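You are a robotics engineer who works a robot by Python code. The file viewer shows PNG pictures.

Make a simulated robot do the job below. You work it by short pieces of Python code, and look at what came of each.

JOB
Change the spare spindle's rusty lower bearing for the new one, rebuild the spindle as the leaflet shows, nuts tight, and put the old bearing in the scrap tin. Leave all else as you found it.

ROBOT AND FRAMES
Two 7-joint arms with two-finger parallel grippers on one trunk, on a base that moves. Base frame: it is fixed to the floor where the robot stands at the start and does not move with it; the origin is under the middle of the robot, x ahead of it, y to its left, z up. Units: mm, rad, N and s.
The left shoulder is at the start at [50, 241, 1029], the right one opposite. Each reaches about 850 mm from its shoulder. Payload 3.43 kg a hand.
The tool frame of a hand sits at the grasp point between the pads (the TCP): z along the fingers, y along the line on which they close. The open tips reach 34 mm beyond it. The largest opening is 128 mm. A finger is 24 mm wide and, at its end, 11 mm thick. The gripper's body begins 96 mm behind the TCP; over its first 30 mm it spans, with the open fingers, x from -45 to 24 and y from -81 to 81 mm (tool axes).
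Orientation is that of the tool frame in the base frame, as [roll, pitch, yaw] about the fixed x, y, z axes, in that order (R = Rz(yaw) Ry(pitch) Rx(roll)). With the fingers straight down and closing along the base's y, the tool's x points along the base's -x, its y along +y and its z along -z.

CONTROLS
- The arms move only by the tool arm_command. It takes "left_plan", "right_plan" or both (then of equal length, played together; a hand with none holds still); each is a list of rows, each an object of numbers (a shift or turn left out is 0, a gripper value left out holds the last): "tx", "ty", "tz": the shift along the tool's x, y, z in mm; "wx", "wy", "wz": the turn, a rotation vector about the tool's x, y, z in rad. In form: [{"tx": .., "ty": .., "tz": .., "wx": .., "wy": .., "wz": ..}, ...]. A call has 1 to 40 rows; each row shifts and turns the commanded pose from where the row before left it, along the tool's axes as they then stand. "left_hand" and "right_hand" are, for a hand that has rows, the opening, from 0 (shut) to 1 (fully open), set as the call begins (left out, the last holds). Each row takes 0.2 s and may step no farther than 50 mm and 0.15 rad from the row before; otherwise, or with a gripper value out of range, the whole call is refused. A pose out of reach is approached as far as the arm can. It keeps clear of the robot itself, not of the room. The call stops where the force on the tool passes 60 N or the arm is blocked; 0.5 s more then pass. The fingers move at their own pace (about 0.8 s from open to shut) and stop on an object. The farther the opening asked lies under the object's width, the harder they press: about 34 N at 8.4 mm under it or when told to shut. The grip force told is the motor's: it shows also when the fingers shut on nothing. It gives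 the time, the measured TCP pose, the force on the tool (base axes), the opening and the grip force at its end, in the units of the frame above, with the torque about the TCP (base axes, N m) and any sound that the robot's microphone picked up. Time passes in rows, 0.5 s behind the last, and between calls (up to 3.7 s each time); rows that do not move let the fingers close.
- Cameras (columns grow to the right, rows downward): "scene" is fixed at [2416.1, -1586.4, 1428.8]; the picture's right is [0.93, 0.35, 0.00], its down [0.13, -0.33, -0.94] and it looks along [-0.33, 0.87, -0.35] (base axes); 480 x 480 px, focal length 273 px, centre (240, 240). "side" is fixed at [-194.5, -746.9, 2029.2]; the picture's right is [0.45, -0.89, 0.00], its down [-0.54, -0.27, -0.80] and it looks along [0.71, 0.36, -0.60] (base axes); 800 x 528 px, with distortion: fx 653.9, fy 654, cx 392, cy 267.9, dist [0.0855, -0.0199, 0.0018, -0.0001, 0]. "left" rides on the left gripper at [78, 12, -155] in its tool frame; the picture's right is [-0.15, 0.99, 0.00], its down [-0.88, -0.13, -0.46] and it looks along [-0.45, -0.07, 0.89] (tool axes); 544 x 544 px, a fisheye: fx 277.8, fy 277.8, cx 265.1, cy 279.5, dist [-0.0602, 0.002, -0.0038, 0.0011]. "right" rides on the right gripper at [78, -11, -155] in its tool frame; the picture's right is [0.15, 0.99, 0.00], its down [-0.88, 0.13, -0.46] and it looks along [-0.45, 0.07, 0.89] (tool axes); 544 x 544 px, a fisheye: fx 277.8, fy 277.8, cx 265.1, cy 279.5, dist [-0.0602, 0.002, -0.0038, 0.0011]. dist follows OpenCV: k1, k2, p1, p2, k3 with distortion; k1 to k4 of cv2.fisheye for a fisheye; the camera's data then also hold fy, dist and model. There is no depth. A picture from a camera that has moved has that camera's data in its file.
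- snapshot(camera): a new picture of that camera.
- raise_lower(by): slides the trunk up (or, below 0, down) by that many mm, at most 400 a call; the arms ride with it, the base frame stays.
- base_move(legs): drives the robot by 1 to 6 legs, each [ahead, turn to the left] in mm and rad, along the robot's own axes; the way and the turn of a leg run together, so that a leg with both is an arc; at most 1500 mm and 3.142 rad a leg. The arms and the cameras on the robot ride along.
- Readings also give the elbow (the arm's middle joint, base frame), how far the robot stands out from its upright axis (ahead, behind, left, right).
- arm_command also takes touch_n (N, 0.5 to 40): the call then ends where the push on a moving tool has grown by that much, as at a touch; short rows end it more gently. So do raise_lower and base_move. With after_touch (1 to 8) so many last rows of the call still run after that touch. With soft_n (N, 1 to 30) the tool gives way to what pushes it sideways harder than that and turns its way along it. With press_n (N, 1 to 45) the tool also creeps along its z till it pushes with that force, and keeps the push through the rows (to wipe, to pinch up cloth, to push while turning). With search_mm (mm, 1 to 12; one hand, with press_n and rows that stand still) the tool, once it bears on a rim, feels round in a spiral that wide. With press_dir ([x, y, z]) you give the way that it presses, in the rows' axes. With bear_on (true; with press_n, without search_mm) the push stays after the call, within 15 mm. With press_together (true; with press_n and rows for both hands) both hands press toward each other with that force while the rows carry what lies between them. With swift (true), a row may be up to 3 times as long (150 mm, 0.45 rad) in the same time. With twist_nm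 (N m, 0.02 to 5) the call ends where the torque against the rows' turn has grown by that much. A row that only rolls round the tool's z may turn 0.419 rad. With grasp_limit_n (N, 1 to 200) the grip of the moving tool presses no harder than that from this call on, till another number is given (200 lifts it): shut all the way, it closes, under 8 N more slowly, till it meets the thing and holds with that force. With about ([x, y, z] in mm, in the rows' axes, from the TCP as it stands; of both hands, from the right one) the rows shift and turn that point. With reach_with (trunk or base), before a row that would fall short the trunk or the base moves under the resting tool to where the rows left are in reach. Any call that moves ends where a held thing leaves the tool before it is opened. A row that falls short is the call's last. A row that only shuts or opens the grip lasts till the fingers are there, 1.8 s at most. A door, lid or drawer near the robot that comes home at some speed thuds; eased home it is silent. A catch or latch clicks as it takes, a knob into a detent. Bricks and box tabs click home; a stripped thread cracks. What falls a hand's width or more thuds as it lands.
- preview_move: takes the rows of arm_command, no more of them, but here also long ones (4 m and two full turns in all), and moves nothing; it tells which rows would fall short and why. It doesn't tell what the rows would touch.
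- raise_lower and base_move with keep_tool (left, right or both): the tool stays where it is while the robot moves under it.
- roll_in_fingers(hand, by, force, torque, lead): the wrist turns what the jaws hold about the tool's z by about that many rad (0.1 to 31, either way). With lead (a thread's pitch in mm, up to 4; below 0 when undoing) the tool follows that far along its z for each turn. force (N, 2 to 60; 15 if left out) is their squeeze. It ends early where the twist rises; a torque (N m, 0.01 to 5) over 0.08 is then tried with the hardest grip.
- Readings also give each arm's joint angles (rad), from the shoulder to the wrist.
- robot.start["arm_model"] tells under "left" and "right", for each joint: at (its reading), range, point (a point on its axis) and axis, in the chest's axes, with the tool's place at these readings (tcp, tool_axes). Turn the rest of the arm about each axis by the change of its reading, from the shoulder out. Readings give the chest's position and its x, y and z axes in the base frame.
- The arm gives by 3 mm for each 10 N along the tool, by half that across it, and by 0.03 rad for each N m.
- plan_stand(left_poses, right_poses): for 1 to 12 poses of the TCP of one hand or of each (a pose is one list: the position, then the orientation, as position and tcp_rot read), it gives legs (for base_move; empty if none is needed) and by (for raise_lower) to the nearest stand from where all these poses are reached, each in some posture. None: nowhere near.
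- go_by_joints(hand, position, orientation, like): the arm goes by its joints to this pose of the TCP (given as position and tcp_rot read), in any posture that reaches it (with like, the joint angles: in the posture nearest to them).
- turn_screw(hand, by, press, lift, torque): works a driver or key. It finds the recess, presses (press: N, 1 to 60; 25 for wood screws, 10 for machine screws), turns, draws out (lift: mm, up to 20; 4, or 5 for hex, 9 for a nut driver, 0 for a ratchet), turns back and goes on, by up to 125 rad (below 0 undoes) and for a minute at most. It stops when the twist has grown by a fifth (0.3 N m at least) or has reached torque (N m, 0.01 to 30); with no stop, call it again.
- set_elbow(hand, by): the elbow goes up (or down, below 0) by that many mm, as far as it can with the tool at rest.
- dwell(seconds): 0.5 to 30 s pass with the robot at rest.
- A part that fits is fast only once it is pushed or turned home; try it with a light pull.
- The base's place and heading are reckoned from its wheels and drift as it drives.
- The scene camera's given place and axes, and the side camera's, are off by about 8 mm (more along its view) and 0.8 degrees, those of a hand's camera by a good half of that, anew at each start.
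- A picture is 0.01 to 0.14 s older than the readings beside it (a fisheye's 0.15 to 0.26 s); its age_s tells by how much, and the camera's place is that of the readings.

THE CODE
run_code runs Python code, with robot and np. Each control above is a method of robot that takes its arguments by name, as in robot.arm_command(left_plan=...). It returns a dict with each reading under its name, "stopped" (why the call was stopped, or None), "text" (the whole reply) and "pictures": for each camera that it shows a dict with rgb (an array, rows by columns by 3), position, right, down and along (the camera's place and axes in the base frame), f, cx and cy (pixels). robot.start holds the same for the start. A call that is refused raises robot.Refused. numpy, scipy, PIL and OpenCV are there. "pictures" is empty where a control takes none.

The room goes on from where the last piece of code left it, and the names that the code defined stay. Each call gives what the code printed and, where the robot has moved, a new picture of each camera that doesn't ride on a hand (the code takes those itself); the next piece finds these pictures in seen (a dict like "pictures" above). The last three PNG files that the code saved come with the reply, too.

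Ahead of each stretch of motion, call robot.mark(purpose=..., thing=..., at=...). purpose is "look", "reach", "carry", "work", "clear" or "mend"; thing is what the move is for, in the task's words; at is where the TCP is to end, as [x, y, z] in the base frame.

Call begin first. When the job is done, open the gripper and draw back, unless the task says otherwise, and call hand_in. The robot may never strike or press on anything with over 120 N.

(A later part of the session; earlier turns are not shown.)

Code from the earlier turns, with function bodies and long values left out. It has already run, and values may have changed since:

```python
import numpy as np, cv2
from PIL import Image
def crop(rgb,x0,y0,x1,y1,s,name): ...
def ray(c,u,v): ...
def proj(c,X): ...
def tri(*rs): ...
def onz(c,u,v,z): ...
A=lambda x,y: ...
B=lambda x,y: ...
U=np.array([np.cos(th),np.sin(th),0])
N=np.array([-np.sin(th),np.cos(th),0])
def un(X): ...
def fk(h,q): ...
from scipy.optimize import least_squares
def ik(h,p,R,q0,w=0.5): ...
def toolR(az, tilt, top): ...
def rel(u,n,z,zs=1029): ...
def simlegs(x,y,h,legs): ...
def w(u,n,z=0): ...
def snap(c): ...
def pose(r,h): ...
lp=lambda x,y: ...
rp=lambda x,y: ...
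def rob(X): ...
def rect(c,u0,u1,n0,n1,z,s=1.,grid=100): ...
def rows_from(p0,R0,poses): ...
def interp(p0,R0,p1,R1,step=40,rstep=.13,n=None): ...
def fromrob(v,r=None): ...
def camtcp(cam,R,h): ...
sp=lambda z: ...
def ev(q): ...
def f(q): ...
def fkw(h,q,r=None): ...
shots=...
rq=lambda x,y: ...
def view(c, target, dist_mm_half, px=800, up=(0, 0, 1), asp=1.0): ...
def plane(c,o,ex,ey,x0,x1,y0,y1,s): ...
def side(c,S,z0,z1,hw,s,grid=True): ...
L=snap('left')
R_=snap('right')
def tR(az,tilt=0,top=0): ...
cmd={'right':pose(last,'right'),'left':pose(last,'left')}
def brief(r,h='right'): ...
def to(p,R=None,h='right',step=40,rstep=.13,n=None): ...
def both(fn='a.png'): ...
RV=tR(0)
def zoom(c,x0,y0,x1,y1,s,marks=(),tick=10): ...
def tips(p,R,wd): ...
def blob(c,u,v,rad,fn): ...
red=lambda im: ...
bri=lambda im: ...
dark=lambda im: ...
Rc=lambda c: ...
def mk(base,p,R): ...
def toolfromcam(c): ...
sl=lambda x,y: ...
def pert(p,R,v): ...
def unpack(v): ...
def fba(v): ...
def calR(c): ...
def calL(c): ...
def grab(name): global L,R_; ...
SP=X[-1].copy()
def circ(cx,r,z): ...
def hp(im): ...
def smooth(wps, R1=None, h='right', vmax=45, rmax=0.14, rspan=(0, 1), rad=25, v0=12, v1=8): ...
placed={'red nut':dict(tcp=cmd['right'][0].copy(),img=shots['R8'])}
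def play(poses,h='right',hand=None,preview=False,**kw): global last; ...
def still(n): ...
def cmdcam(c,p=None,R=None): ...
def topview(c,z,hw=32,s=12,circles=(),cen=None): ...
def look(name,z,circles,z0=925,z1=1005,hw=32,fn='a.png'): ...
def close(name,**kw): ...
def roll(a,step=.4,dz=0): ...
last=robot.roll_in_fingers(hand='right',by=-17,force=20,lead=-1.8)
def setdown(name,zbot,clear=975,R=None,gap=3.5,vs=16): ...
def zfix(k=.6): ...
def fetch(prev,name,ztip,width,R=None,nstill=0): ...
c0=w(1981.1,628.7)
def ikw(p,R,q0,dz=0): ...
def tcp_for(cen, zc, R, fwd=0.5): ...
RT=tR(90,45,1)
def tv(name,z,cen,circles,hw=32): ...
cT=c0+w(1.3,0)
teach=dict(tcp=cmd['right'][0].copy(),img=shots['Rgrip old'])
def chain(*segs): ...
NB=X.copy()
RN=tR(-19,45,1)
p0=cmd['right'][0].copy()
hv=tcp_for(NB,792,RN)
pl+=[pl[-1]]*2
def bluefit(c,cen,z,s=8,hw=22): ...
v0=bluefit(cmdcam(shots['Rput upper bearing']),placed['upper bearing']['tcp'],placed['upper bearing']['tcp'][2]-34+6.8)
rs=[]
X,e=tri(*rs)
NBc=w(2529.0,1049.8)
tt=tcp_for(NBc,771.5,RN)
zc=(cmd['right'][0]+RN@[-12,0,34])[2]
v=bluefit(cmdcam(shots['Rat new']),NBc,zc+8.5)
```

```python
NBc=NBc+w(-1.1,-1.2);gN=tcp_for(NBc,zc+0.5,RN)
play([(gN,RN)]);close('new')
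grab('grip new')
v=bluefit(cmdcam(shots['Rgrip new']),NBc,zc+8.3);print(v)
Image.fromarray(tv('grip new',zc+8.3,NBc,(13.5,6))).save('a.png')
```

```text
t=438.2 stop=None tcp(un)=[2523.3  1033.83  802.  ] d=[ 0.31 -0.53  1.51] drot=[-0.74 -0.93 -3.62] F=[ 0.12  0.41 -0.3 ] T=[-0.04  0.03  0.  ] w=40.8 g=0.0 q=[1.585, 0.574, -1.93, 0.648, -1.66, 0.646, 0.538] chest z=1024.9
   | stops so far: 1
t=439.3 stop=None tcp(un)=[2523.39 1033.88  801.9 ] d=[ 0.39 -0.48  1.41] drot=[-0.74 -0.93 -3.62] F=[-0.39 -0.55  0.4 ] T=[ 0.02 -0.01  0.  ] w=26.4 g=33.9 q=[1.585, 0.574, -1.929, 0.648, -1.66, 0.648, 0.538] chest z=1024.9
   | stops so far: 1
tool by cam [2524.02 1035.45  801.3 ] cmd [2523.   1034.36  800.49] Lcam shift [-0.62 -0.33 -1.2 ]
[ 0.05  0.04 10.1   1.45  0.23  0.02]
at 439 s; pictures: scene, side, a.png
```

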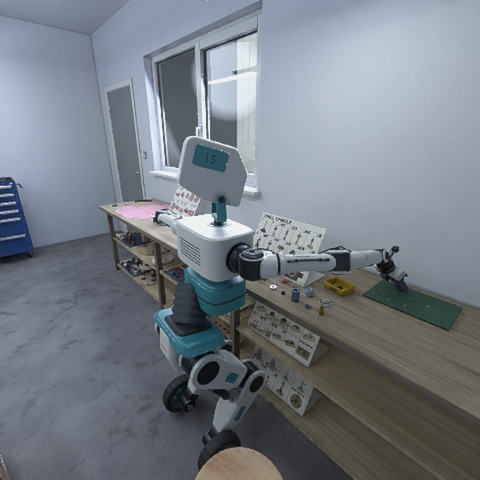

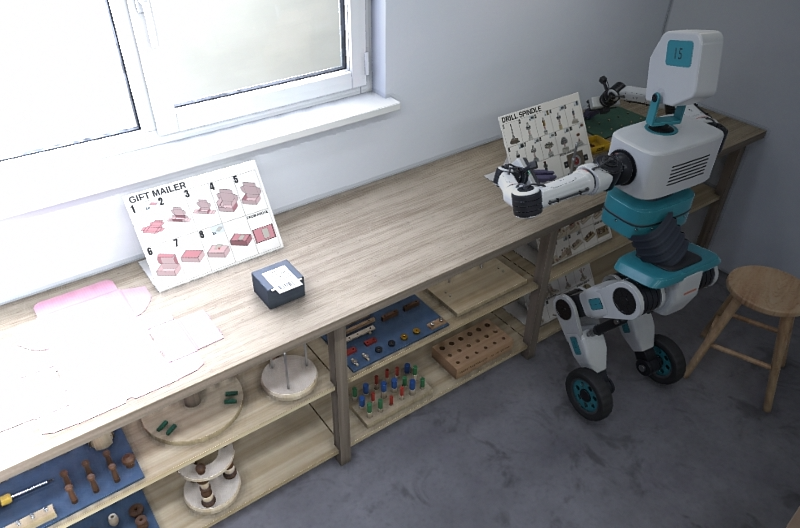

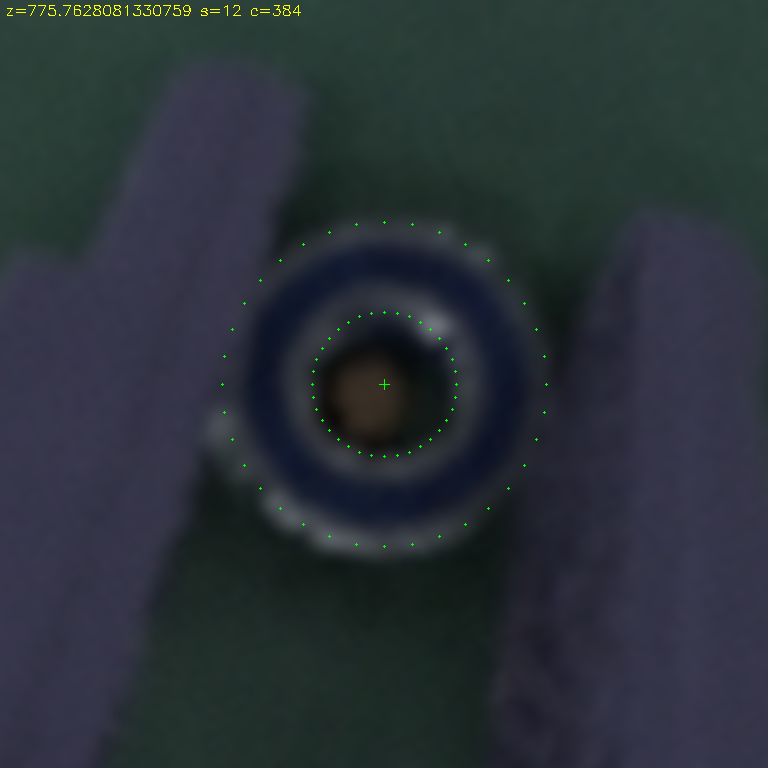

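```python
p0=cmd['right'][0].copy();hv=teach['tcp']+[0,0,133]
pl=smooth([p0+[0,0,55],w(2420,830,940),w(2280,650,1030),hv+[0,0,28],hv],RT,rad=45,v0=4,v1=5,rspan=(.1,.8))
pl+=[pl[-1]]*2
print(len(pl),play(pl,preview=True))
robot.mark(purpose='carry',thing='new bearing',at=teach['tcp'].tolist())
play(pl);zfix()
grab('hover new')
v=bluefit(cmdcam(shots['Rhover new']),cT,cmd['right'][0][2]-teach['tcp'][2]+843.5);print(v)
Image.fromarray(np.hstack([tv('hover new',964,cT,(4.2,)),side(L,SP,935,1015,40,9.6)])).save('a.png')
```

```text
25 every row is in reach
t=444.4 stop=None tcp(un)=[1996.16  629.42 1002.1 ] d=[-1.29  0.72  0.77] drot=[-1.84 -2.39 -4.07] F=[ 0.32 -0.39  0.1 ] T=[-0.01 -0.04  0.03] w=26.4 g=34.2 q=[2.142, 0.606, -1.707, 2.014, -0.815, 0.801, -0.36] chest z=1024.6
   | stops so far: 1
   zfix 0.75
tool by cam [1997.34  628.93 1002.06] cmd [1997.46  628.7  1001.78] Lcam shift [-0.62 -0.33 -1.1 ]
[ 0.02  0.1  10.09  1.11  0.2   0.01]
at 444 s; pictures: scene, side, a.png
```

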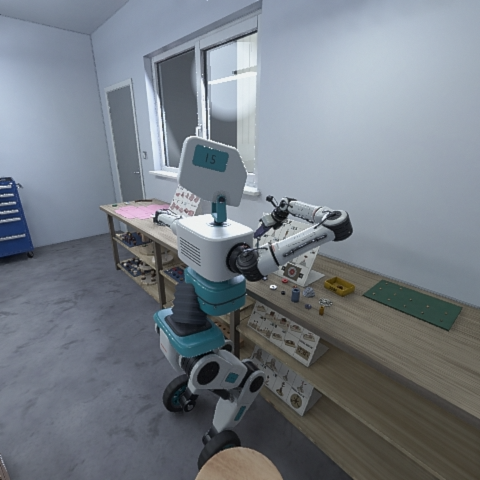

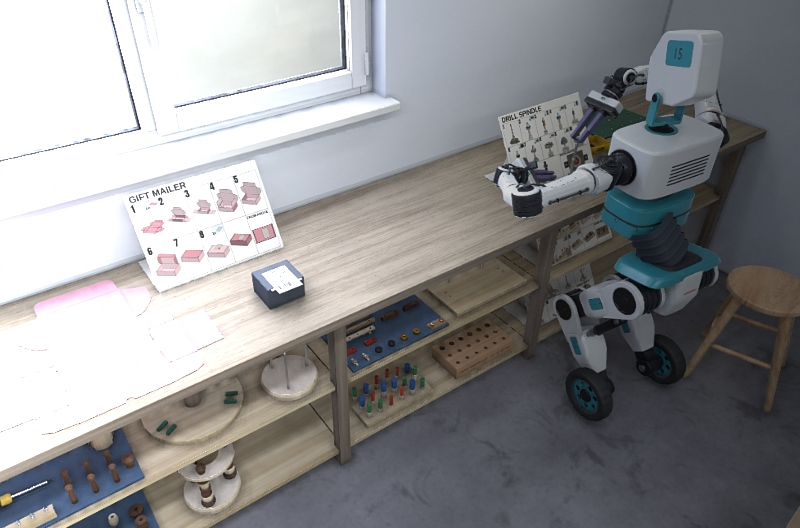

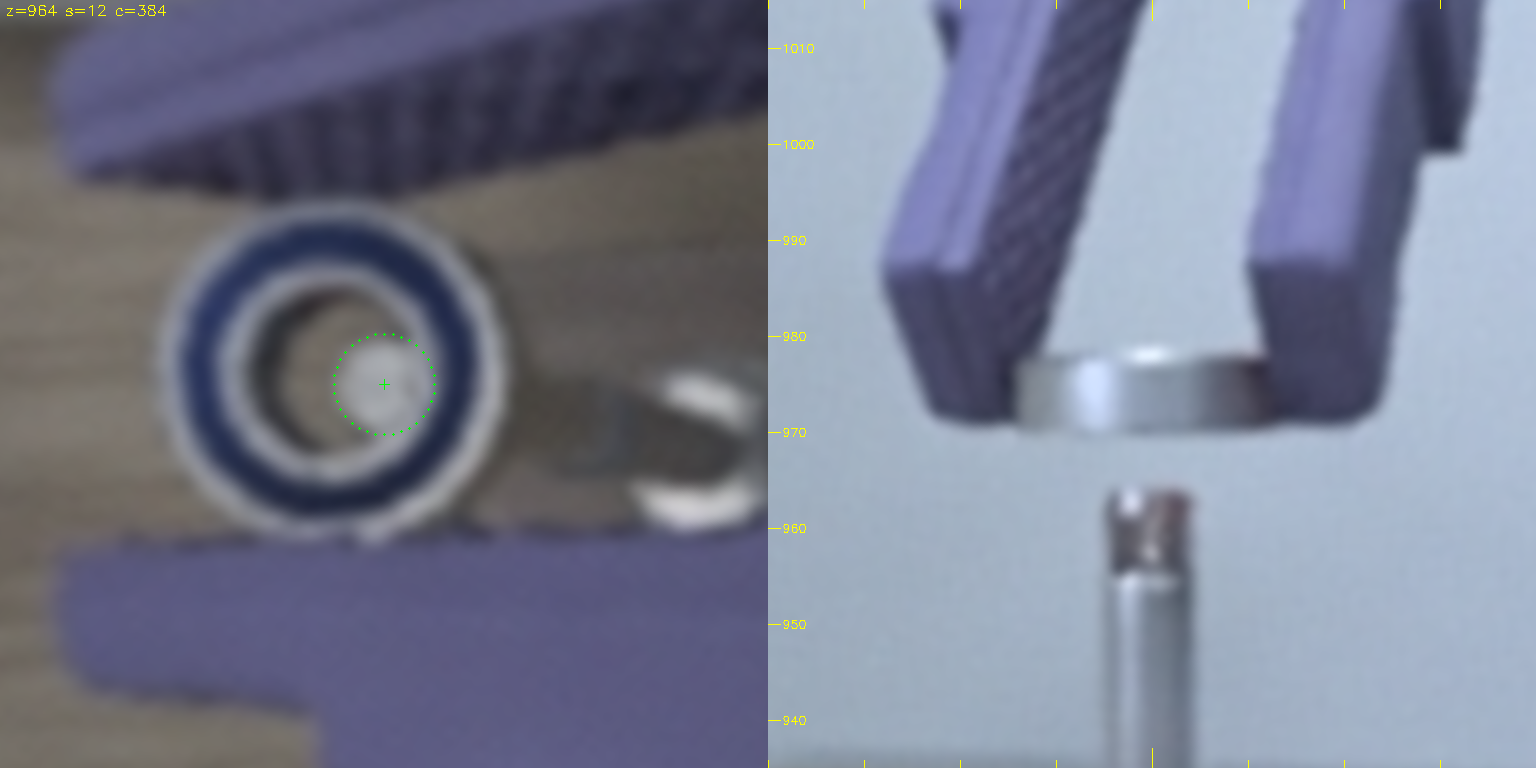

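```python
def slide(xy,zs,R,touch=5):
    return play([(np.array([xy[0],xy[1],z]),R) for z in zs],touch_n=touch)
def zsteps(z0,zseat,slow=(),over=4,fine=3):
    zs=[];z=z0
    while z>zseat+fine+.01:
        st=5.
        for a,b in slow:
            if b<=z<=a+2: st=3.
        z=max(z-st,zseat+fine);zs.append(z)
    return zs+[zseat+fine-i for i in range(1,fine+over+1)]
xy=teach['tcp']+w(0,-.3);off=cmd['right'][0][2]-970.2
zs=zsteps(cmd['right'][0][2],836.5+off,slow=[(968+off,962+off),(909+off,903+off)]);print(len(zs))
r=slide(xy,zs,RT)
print('underside at',cmd['right'][0][2]-off)
grab('seat new')
Image.fromarray(np.hstack([tv('seat new',843.5,cT,(13.5,6)),side(L,SP,810,890,40,9.6)])).save('a.png')
```

```text
36
t=452.4 stop=stopped in row 36 (right hand): the force on the tool changed by as much as was asked; the commanded pose now lies on the row's line, as far along as the tool got tcp(un)=[1997.84  628.61  868.1 ] d=[0.38 0.21 4.02] drot=[ 0.42  1.6  -0.32] F=[-0.36  0.04 -0.1 ] T=[-0.01 -0.    0.02] w=26.4 g=34.3 q=[1.981, 0.574, -1.967, 2.14, -1.114, 0.489, -0.335] chest z=1022.5
   | stops so far: 1
   | stopped in row 36 (right hand): the force on the tool changed by as much as was asked; the commanded pose now lies on the row's line, as far along as the tool got
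   cmd now [1997.46  628.4   867.6 ]
underside at 836.0250593671844
tool by cam [1997.15  628.46  867.11] cmd [1997.46  628.4   867.6 ] Lcam shift [-0.62 -0.33 -1.2 ]
at 452 s; pictures: scene, side, a.png
```

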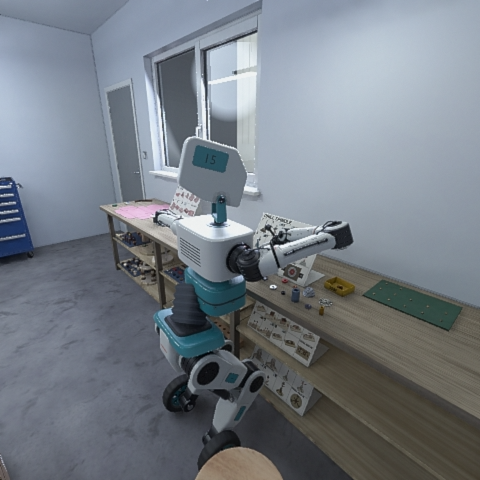

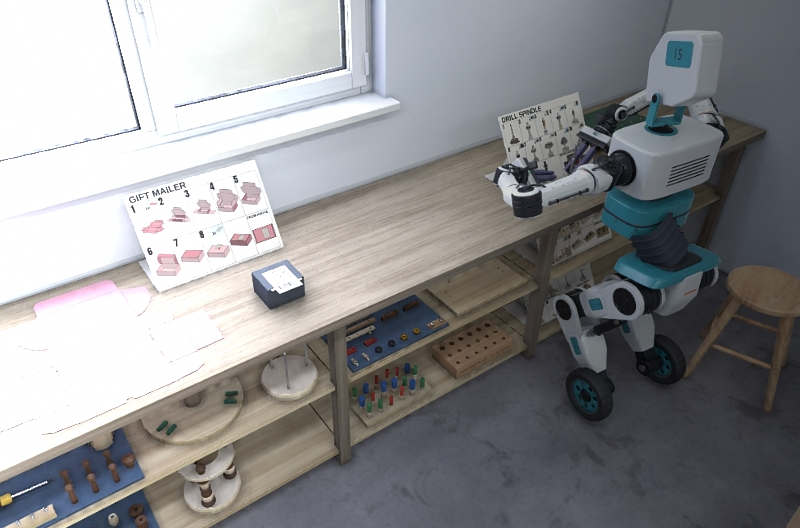

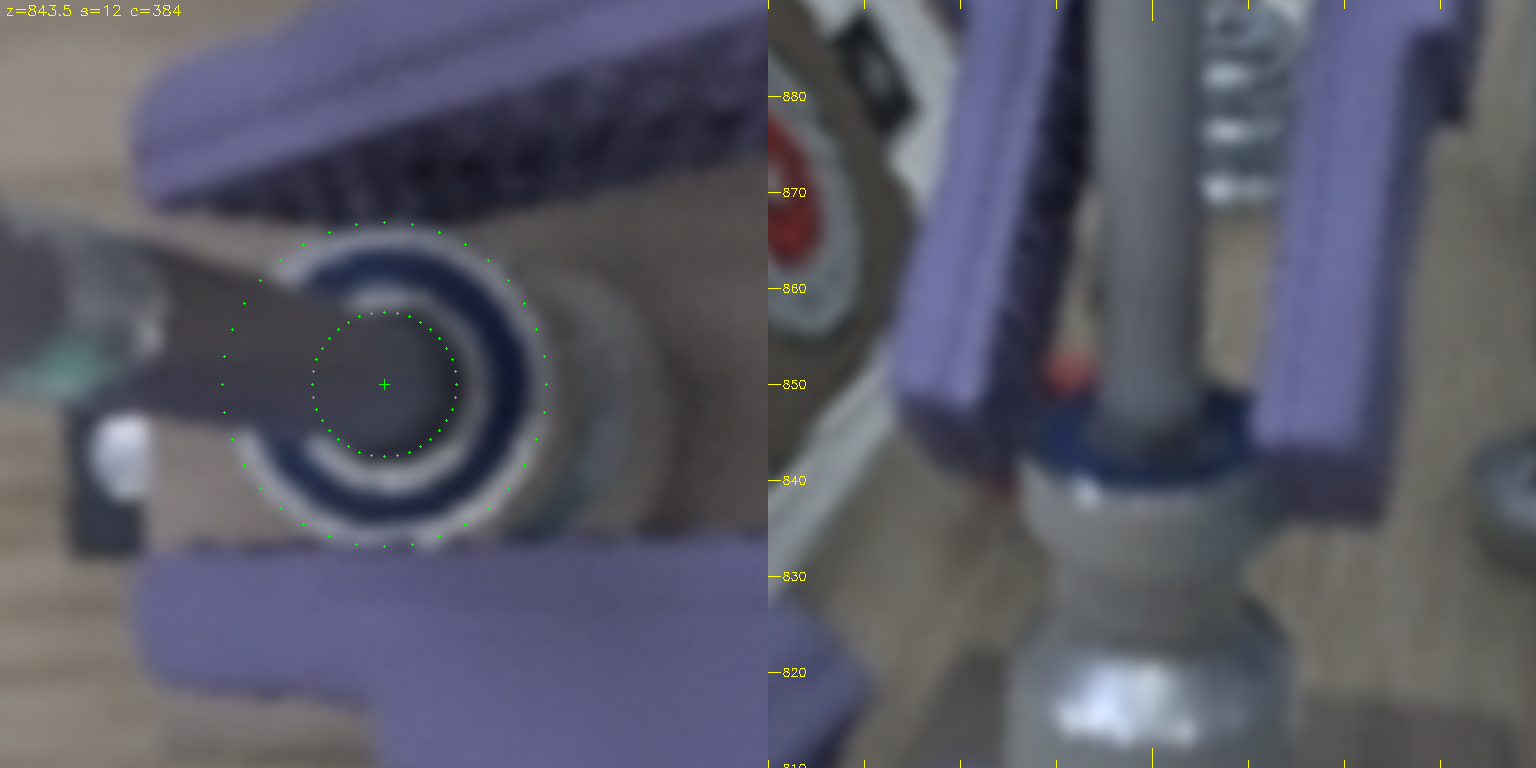

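```python
p0=cmd['right'][0].copy();pre=p0-55*RT[:,2];g=placed['brass spacer']['tcp'].copy()
robot.mark(purpose='clear',thing='new bearing',at=pre.tolist())
play(still(2),hand=38/128)
robot.mark(purpose='reach',thing='brass spacer',at=g.tolist())
pl=smooth([pre,pre+w(40,0,25),g+[0,0,110],g],RV,rad=45,rspan=(.1,.78),v0=6,v1=6)
print(len(pl),play(pl,preview=True))
play(pl+[pl[-1]]*2);zfix()
grab('pre spacer')
Image.fromarray(np.hstack([topview(shots['Rpre spacer'],795,32,12,(8.6,6)),topview(shots['Rput brass spacer'],795,32,12,(8.6,6))])).save('a.png')
Image.fromarray(side(L,SP,810,906,40,8)).save('b.png')
```

```text
t=453.4 stop=None tcp(un)=[1997.84  628.61  868.1 ] d=[0.38 0.21 0.5 ] drot=[ 0.42  1.6  -0.32] F=[ 0.21  0.68 -0.6 ] T=[-0.    0.04  0.  ] w=38.6 g=0.1 q=[1.981, 0.574, -1.967, 2.14, -1.114, 0.489, -0.335] chest z=1022.6
   | stops so far: 1
19 every row is in reach
t=457.6 stop=None tcp(un)=[2394.16  597.87  806.6 ] d=[-1.84 -0.13 -1.48] drot=[ 0.    1.59 -2.51] F=[-0.26 -0.14 -0.3 ] T=[-0.01  0.02  0.  ] w=38.6 g=0.0 q=[1.819, 1.433, -1.782, 2.238, -1.522, 1.578, -2.396] chest z=1030.6
   | stops so far: 1
   zfix -1.95
tool by cam [2395.78  597.67  805.66] cmd [2396.    598.    806.91] Lcam shift [-0.62 -0.33 -1.2 ]
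at 458 s; pictures: scene, side, a.png, b.png
```

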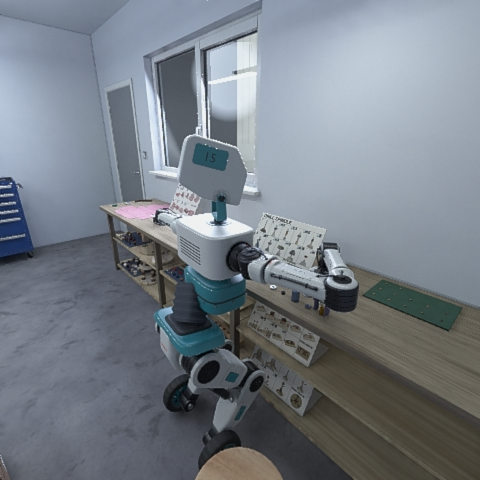

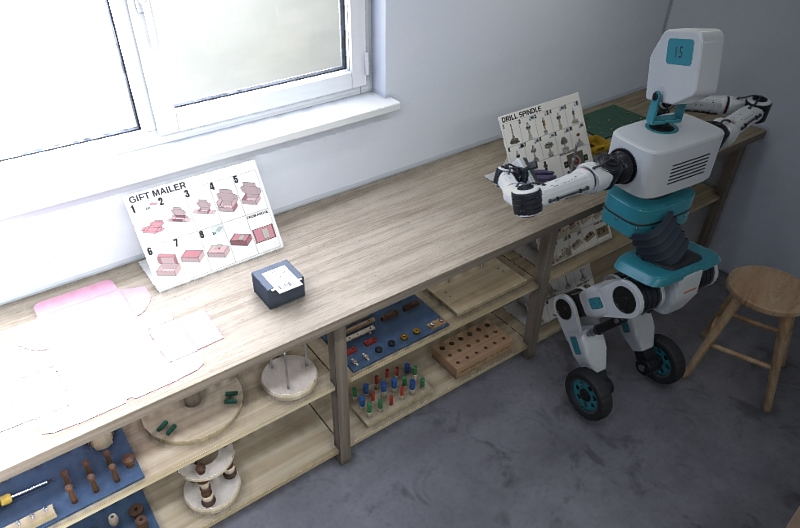

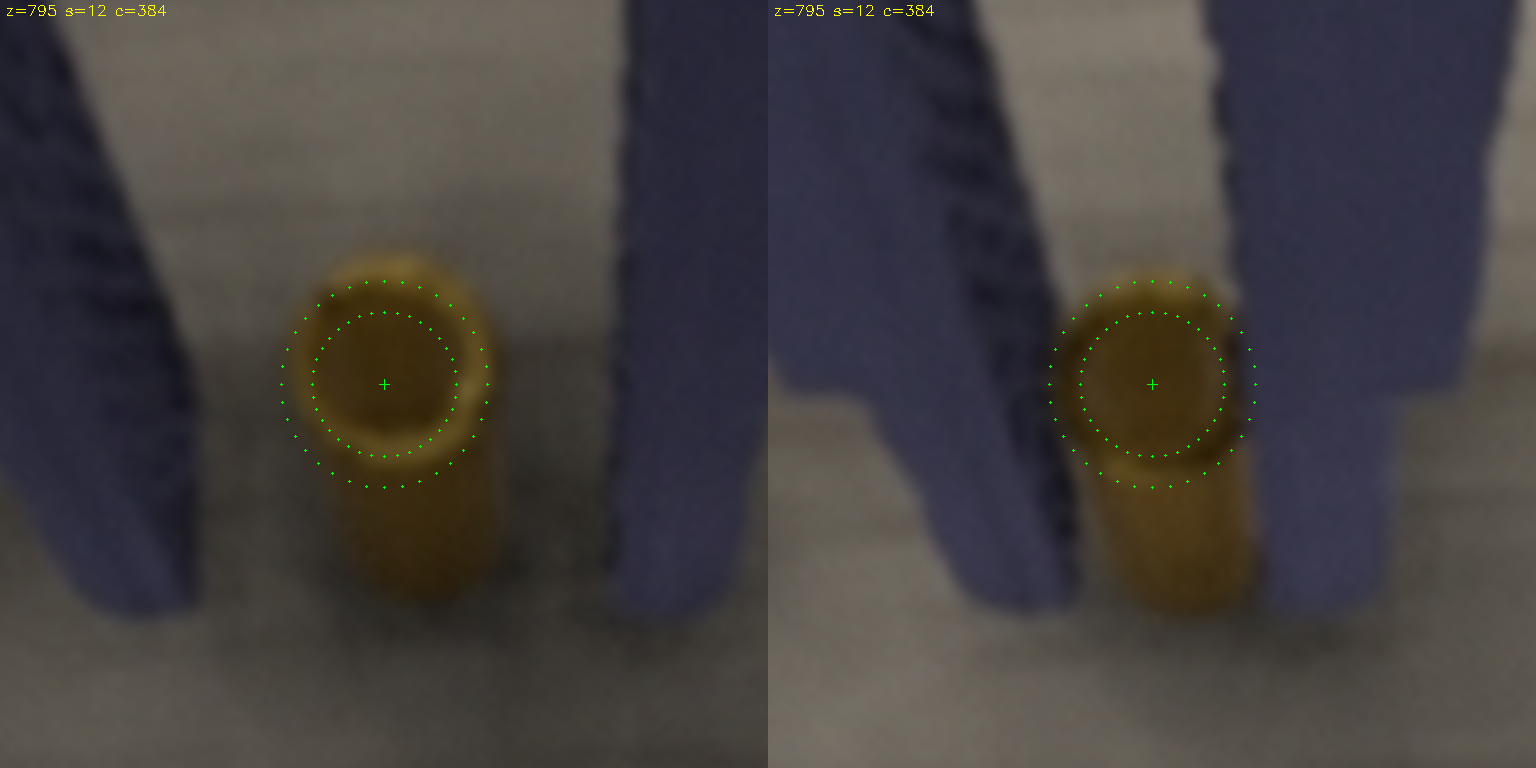

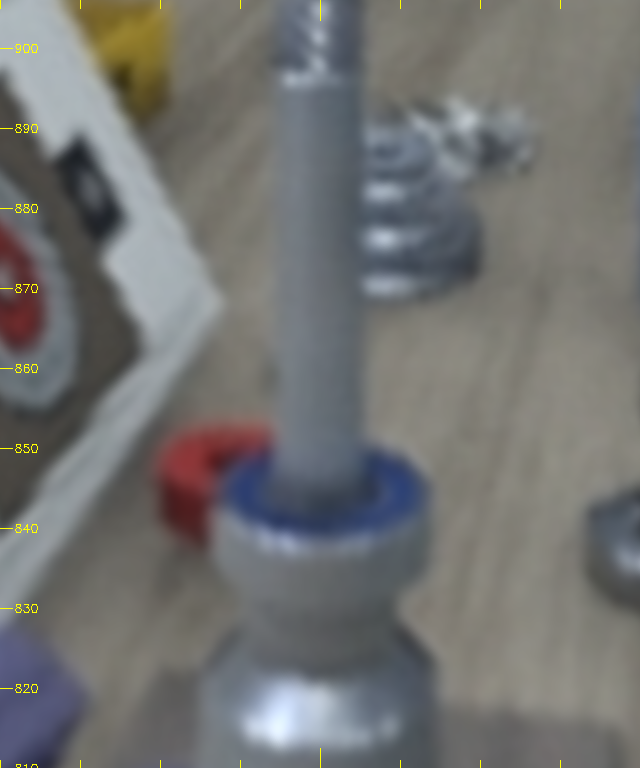

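```python
def tohover(name,xy,off,zb=969.5,R=None):
    R=RV if R is None else R
    p0=cmd['right'][0].copy();hv=np.array([xy[0],xy[1],zb+off])
    robot.mark(purpose='carry',thing=name,at=[xy[0],xy[1],placed[name]['zbot']+off])
    pl=smooth([[p0[0],p0[1],hv[2]+16],hv+[0,0,22],hv],R,rad=40,v0=5,v1=4)
    r=play(pl+[pl[-1]]*2);zfix();grab('hover '+name);return r
g=cmd['right'][0]+w(.8,1.3)
play([(g,RV)]*3,hand=0)
grab('re spacer')
assert 15<last['right_width']<19
off=g[2]-760.8
tohover('brass spacer',c0,off)
top=cmd['right'][0][2]-g[2]+795
Image.fromarray(np.hstack([topview(shots['Rhover brass spacer'],top,32,12,(8.6,6)),side(L,SP,935,1015,40,9.6)])).save('a.png')
```

```text
t=458.4 stop=None tcp(un)=[2395.23  599.91  808.1 ] d=[-1.57  0.61  1.19] drot=[ 0.    1.59 -2.51] F=[-0.22 -0.01  0.1 ] T=[-0.05 -0.01  0.  ] w=16.8 g=34.0 q=[1.817, 1.428, -1.782, 2.231, -1.522, 1.578, -2.398] chest z=1030.6
   | stops so far: 1
tool by cam [2396.07  600.14  804.78] cmd [2396.8   599.3   806.91] Lcam shift [-0.53 -0.28 -1.2 ]
t=462.4 stop=None tcp(un)=[1980.49  629.92 1016.4 ] d=[-0.61  1.22  0.79] drot=[ 0.    1.59 -2.51] F=[ 0.32 -0.17 -0.4 ] T=[0.01 0.03 0.02] w=16.7 g=33.8 q=[2.272, 0.005, -1.625, 1.45, -0.867, 1.611, -1.758] chest z=1030.2
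   | stops so far: 1
   zfix 0.28
tool by cam [1980.68  630.02 1015.38] cmd [1981.1   628.7  1015.78] Lcam shift [-0.62 -0.33 -1.2 ]
at 462 s; pictures: scene, side, a.png
```

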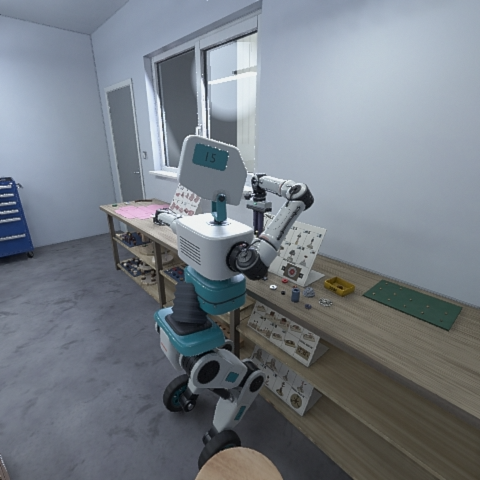

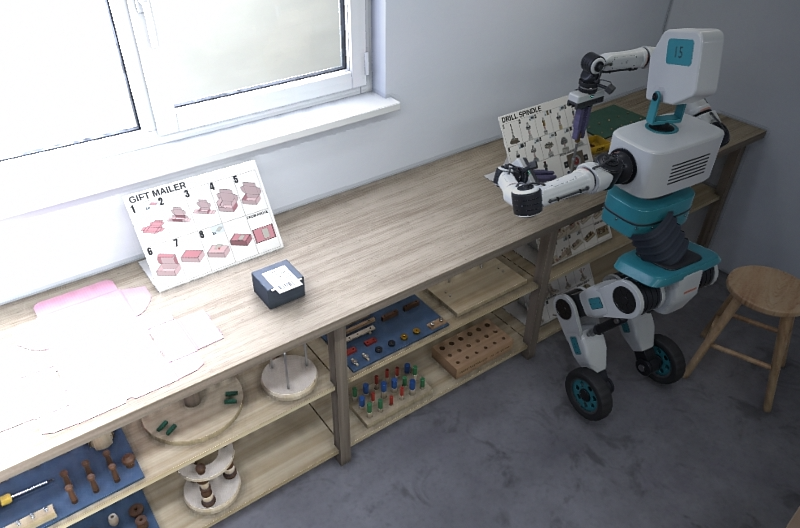

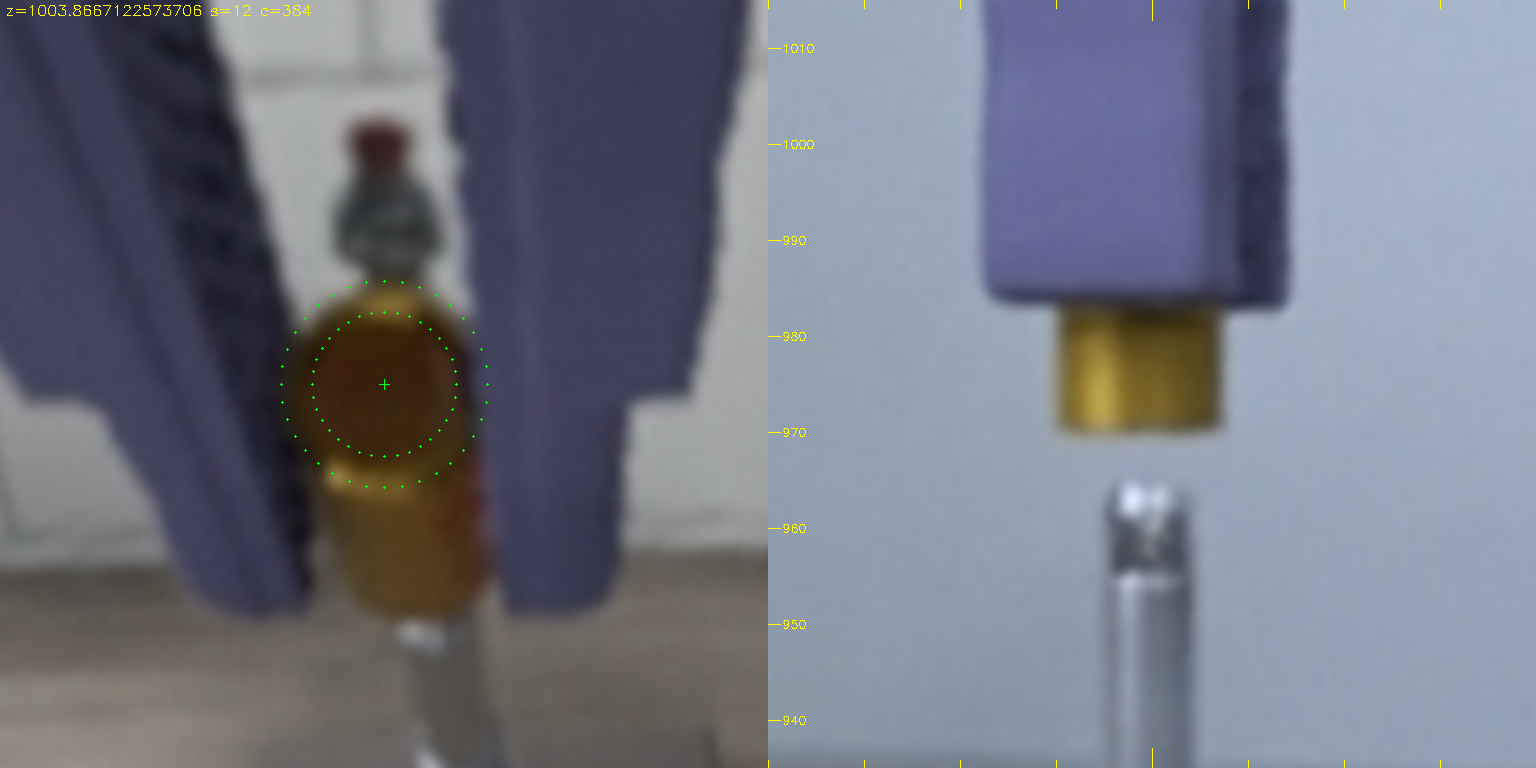

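```python
def rside(name,z0=900,z1=1010,hw=32,s=None):
    c=shots['R'+name];s=s or 768/(z1-z0);p=c['cmd'][0]
    im=side(cmdcam(c),p,z0,z1,hw,s);m=int(round(hw*s))
    for y in range(0,im.shape[0],12):
        for dx in (0,-4.6,4.6): cv2.circle(im,(int(round(m+dx*s)),y),1,(0,255,0),-1)
    return im
print(side(cmdcam(shots['Rhover brass spacer']),c0,900,1010,32,7).shape)
a=rside('hover brass spacer')
xy=c0+w(1.2,-1.0);off=cmd['right'][0][2]-970.0
zs=zsteps(cmd['right'][0][2],844.0+off,slow=[(968+off,962+off),(909+off,903+off)],over=5);print(len(zs))
r=slide(xy,zs,RV)
print('underside at',cmd['right'][0][2]-off)
grab('seat spacer')
Image.fromarray(np.hstack([a[:768],rside('seat spacer',820,930)[:768],side(L,SP,810,890,40,9.6)[:768]])).save('a.png')
```

```text
(770, 448, 3)
35
t=469.7 stop=stopped in row 34 (right hand): the force on the tool changed by as much as was asked; the commanded pose now lies on the row's line, as far along as the tool got tcp(un)=[1981.32  629.22  889.4 ] d=[-0.98  1.52  4.62] drot=[ 0.    1.59 -2.51] F=[-0.67 -0.24 -0.1 ] T=[ 0.01  0.05 -0.02] w=16.7 g=34.3 q=[2.124, 0.005, -1.789, 1.677, -1.026, 1.333, -1.655] chest z=1028.0
   | stops so far: 1
   | stopped in row 34 (right hand): the force on the tool changed by as much as was asked; the commanded pose now lies on the row's line, as far along as the tool got
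   cmd now [1982.3   627.7   889.38]
underside at 843.6039607906797
tool by cam [1982.47  628.29  889.37] cmd [1982.3   627.7   889.38] Lcam shift [-0.62 -0.33 -1.2 ]
at 470 s; pictures: scene, side, a.png
```

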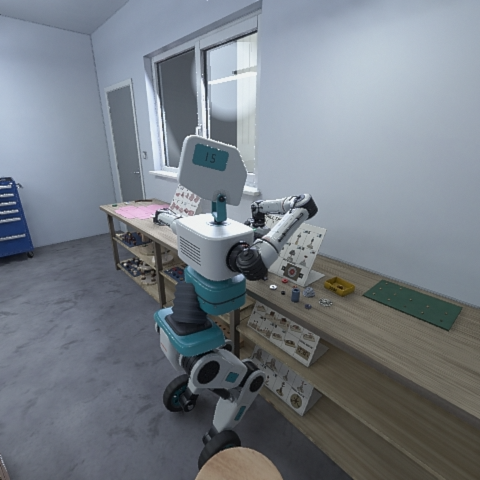

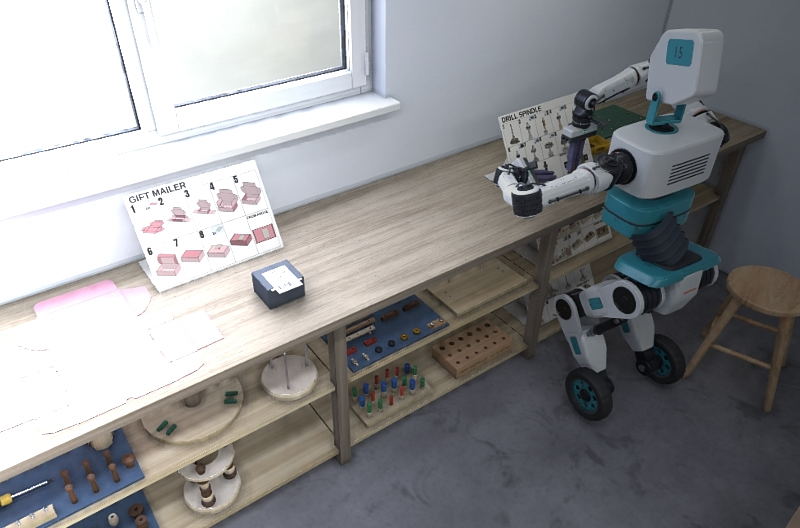

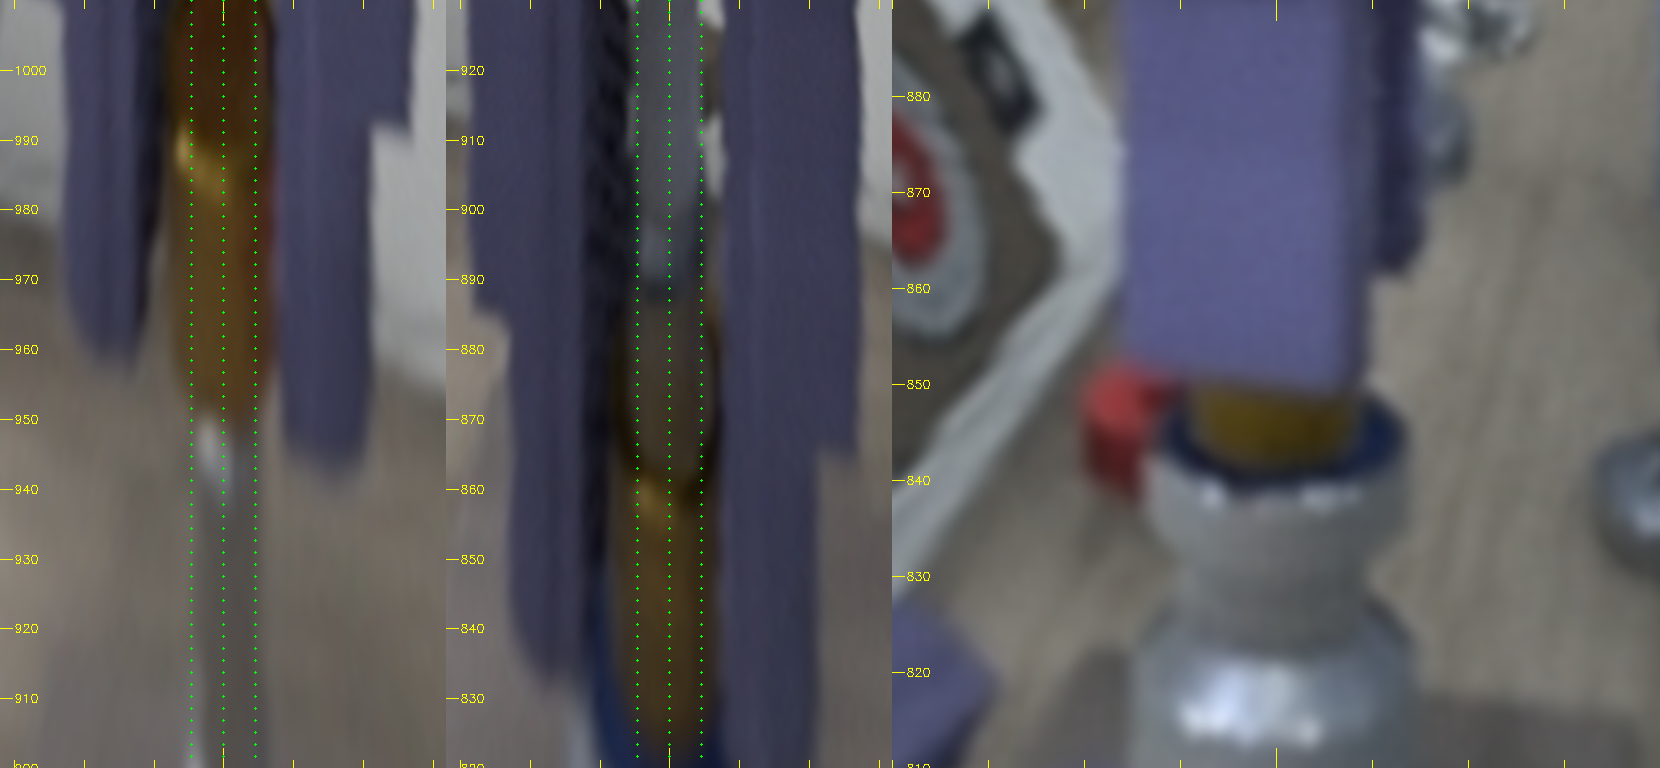

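```python
c0=w(1981.8,628.2)
def pick(prev,name,dz=0.3,R=None):
    R=RV if R is None else R
    p0=cmd['right'][0].copy();wd=max(last['right_width'],placed[name]['width'])+13
    g=placed[name]['tcp']+[0,0,dz]
    robot.mark(purpose='clear',thing=prev,at=[p0[0],p0[1],1020.])
    r=play(still(2),hand=wd/128);assert r['right_finger_force']<2
    robot.mark(purpose='reach',thing=name,at=g.tolist())
    pl=smooth([[p0[0],p0[1],max(1032,p0[2]+30)],[g[0],g[1],1000],g+[0,0,1.5]],R,rad=26,v0=6,v1=5,rspan=(.25,.75))
    r=play(pl);assert not r['stopped'];zfix()
    r=play([(g,R)]*3,hand=0);grab('re '+name)
    print('width',r['right_width'],'was',placed[name]['width'])
    assert abs(r['right_width']-placed[name]['width'])<2
    return g
def hovershow(name,top,circles,hw=32):
    Image.fromarray(np.hstack([topview(shots['Rhover '+name],top,hw,int(384/hw),circles)[:756],rside('hover '+name)[:756],side(L,SP,935,1015,40,9.6)[:756]])).save('a.png')
g=pick('brass spacer','upper bearing')
off=g[2]-760.5
tohover('upper bearing',c0,off)
top=cmd['right'][0][2]-off+8
print(bluefit(cmdcam(shots['Rhover upper bearing']),cmd['right'][0],top))
hovershow('upper bearing',top,(13.5,6))
```

```text
t=470.6 stop=None tcp(un)=[1981.32  629.22  889.4 ] d=[-0.98  1.52  0.02] drot=[ 0.    1.59 -2.51] F=[ 0.11 -0.85 -0.1 ] T=[ 0.02  0.02 -0.01] w=40.0 g=0.1 q=[2.124, 0.005, -1.789, 1.677, -1.026, 1.333, -1.655] chest z=1028.0
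   | stops so far: 1
t=474.9 stop=None tcp(un)=[2332.61  597.54  798.9 ] d=[ 0.61 -0.46  1.41] drot=[-2.   -1.59  0.49] F=[ 0.09 -0.18  0.9 ] T=[0.03 0.01 0.  ] w=40.0 g=0.0 q=[1.899, 1.246, -1.913, 2.309, -1.513, 1.48, -2.155] chest z=1029.9
   | stops so far: 1
   zfix 0.59
t=475.6 stop=None tcp(un)=[2333.23  597.87  795.7 ] d=[ 1.23 -0.13 -0.29] drot=[-2.   -1.59  0.49] F=[-0.04 -0.14  1.  ] T=[0.01 0.02 0.04] w=26.7 g=33.7 q=[1.894, 1.246, -1.913, 2.309, -1.518, 1.477, -2.154] chest z=1029.9
   | stops so far: 1
tool by cam [2332.93  598.09  797.35] cmd [2332.    598.    795.99] Lcam shift [-0.62 -0.33 -1.2 ]
width 26.7 was 26.8
t=479.5 stop=None tcp(un)=[1980.09  629.82 1005.2 ] d=[-1.71  1.62  0.21] drot=[-2.   -1.59  0.49] F=[-0.17 -0.54 -0.5 ] T=[-0.01  0.   -0.01] w=26.7 g=34.5 q=[2.255, 0.01, -1.634, 1.478, -0.883, 1.588, -1.747] chest z=1028.3
   | stops so far: 1
   zfix 0.38
tool by cam [1981.01  628.9  1005.55] cmd [1981.8   628.2  1005.22] Lcam shift [-0.62 -0.33 -1.2 ]
[ 0.06 -0.57 10.01  1.47  0.26  0.01]
at 480 s; pictures: scene, side, a.png
```

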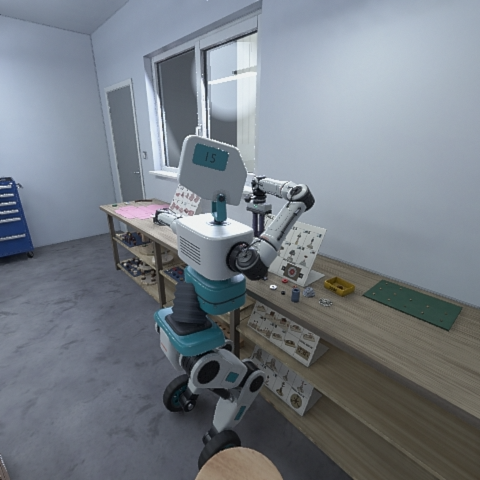

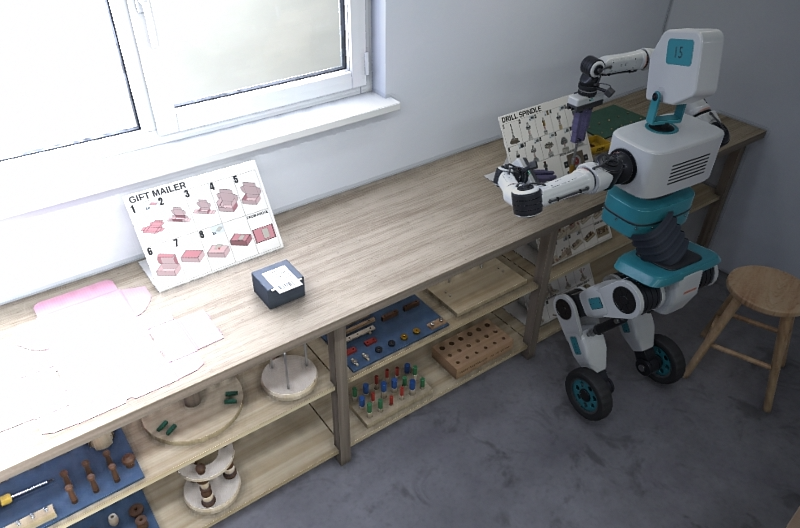

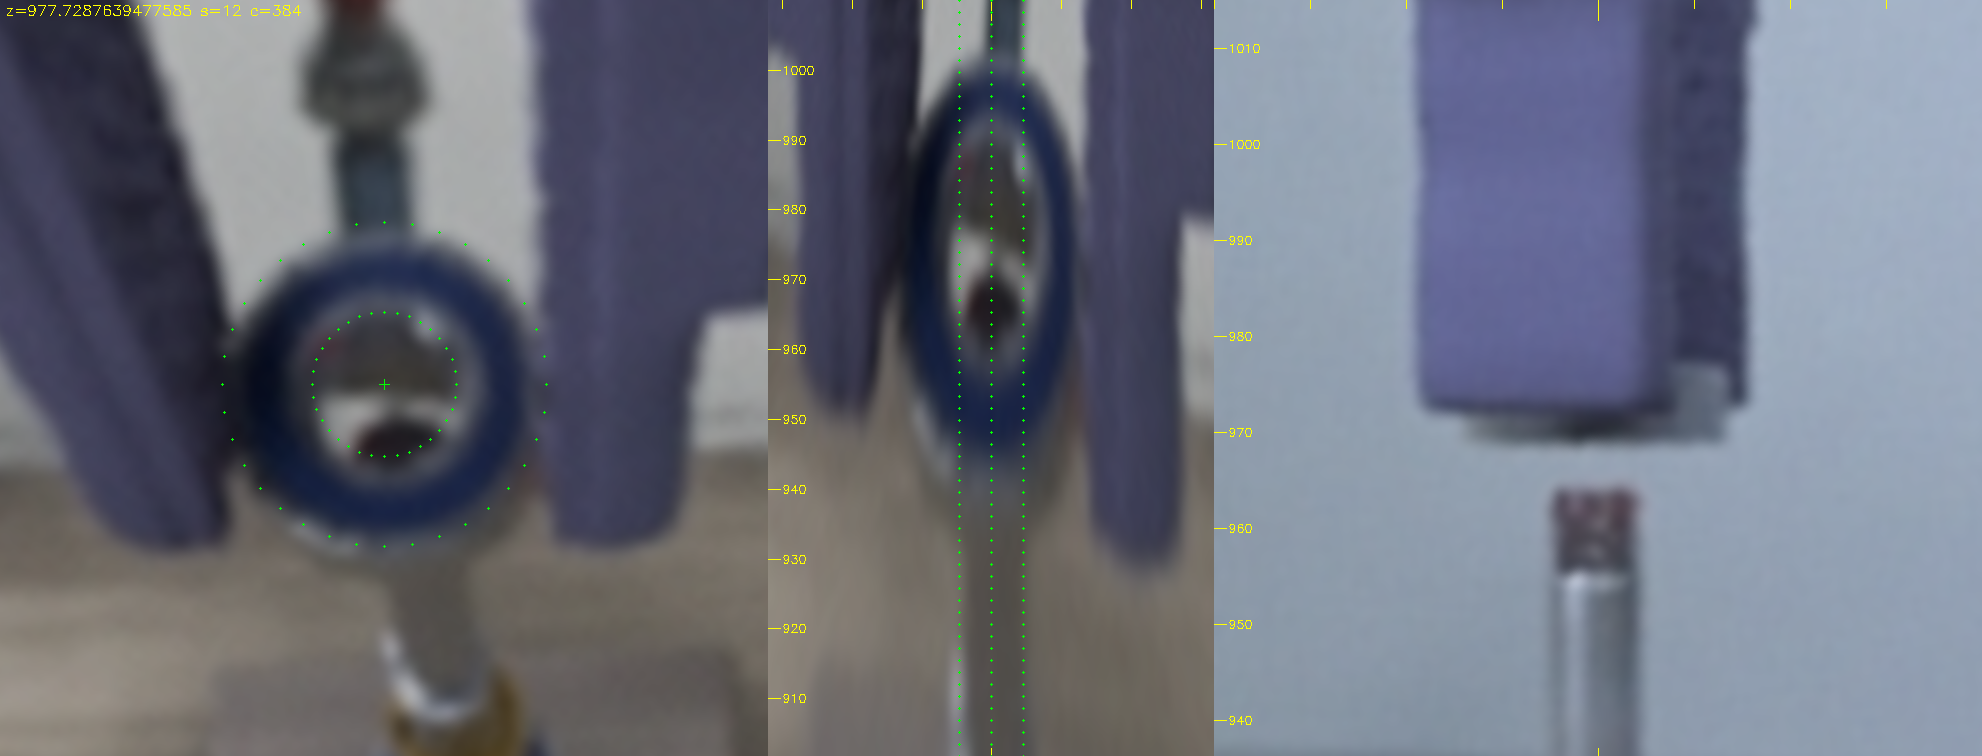

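```python
xy=c0+w(.4,0);off=cmd['right'][0][2]-968.9
zs=zsteps(cmd['right'][0][2],877.5+off,slow=[(968+off,962+off),(909+off,903+off)],over=5)
r=slide(xy,zs,RV)
zb=cmd['right'][0][2]-off;print('underside at',zb)
grab('seat upper')
if r['stopped'] and abs(zb-877.5)<1.6:
    g=pick('upper bearing','blue housing')
    Image.fromarray(np.hstack([side(L,SP,810,906,40,8),side(calL(shots['Lput blue housing']),SP,810,906,40,8)])).save('b.png')
    off=g[2]-760.5
    tohover('blue housing',c0+w(.3,.8),off)
    top=cmd['right'][0][2]-off+53
    hovershow('blue housing',top,(17.7,10.5))
```

```text
t=485.5 stop=stopped in row 27 (right hand): the force on the tool changed by as much as was asked; the commanded pose now lies on the row's line, as far along as the tool got tcp(un)=[1982.46  630.06  914.  ] d=[0.26 1.86 5.18] drot=[-2.   -1.59  0.49] F=[-0.22 -0.01  1.2 ] T=[ 0.01 -0.    0.02] w=26.7 g=34.1 q=[2.143, 0.014, -1.744, 1.646, -1.0, 1.393, -1.669] chest z=1027.4
   | stops so far: 1
   | stopped in row 27 (right hand): the force on the tool changed by as much as was asked; the commanded pose now lies on the row's line, as far along as the tool got
   cmd now [1982.2   628.2   913.84]
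underside at 877.5196397615555
tool by cam [1983.45  629.69  913.68] cmd [1982.2   628.2   913.84] Lcam shift [-0.62 -0.33 -1.2 ]
t=486.4 stop=None tcp(un)=[1982.46  630.06  914.  ] d=[0.26 1.86 0.16] drot=[-2.   -1.59  0.49] F=[0.17 0.32 0.  ] T=[-0.02 -0.01  0.02] w=49.1 g=0.2 q=[2.143, 0.014, -1.744, 1.646, -1.0, 1.393, -1.669] chest z=1027.5
   | stops so far: 1
t=490.0 stop=None tcp(un)=[2263.2   598.57  817.7 ] d=[ 1.2   0.57 -0.11] drot=[-2.    0.6  -2.51] F=[-0.3  1.2 -0.7] T=[-0.02 -0.03  0.02] w=49.1 g=0.0 q=[1.953, 0.997, -1.887, 2.321, -1.414, 1.44, -1.916] chest z=1026.8
   | stops so far: 1
   zfix -1.24
t=491.2 stop=None tcp(un)=[2263.25  598.48  817.8 ] d=[1.25 0.48 1.49] drot=[-0.   -1.59 -2.51] F=[-0.45  0.21 -0.2 ] T=[ 0.04 -0.06  0.01] w=35.4 g=33.5 q=[1.953, 0.997, -1.887, 2.321, -1.414, 1.44, -1.915] chest z=1026.8
   | stops so far: 1
tool by cam [2263.85  597.47  815.57] cmd [2262.    598.    816.31] Lcam shift [-0.62 -0.33 -1.2 ]
width 35.4 was 35.4
t=494.7 stop=None tcp(un)=[1982.58  630.69 1027.2 ] d=[0.48 1.69 1.89] drot=[-2.    0.6  -2.51] F=[-0.72  0.07 -2.2 ] T=[-0.01 -0.    0.02] w=35.4 g=34.2 q=[2.286, 0.007, -1.616, 1.424, -0.857, 1.637, -1.772] chest z=1027.2
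   | stops so far: 1
   zfix 1.26
tool by cam [1983.47  630.63 1025.93] cmd [1982.1   629.   1026.06] Lcam shift [-0.67 -0.24 -1.2 ]
at 495 s; pictures: scene, side, b.png, a.png
```

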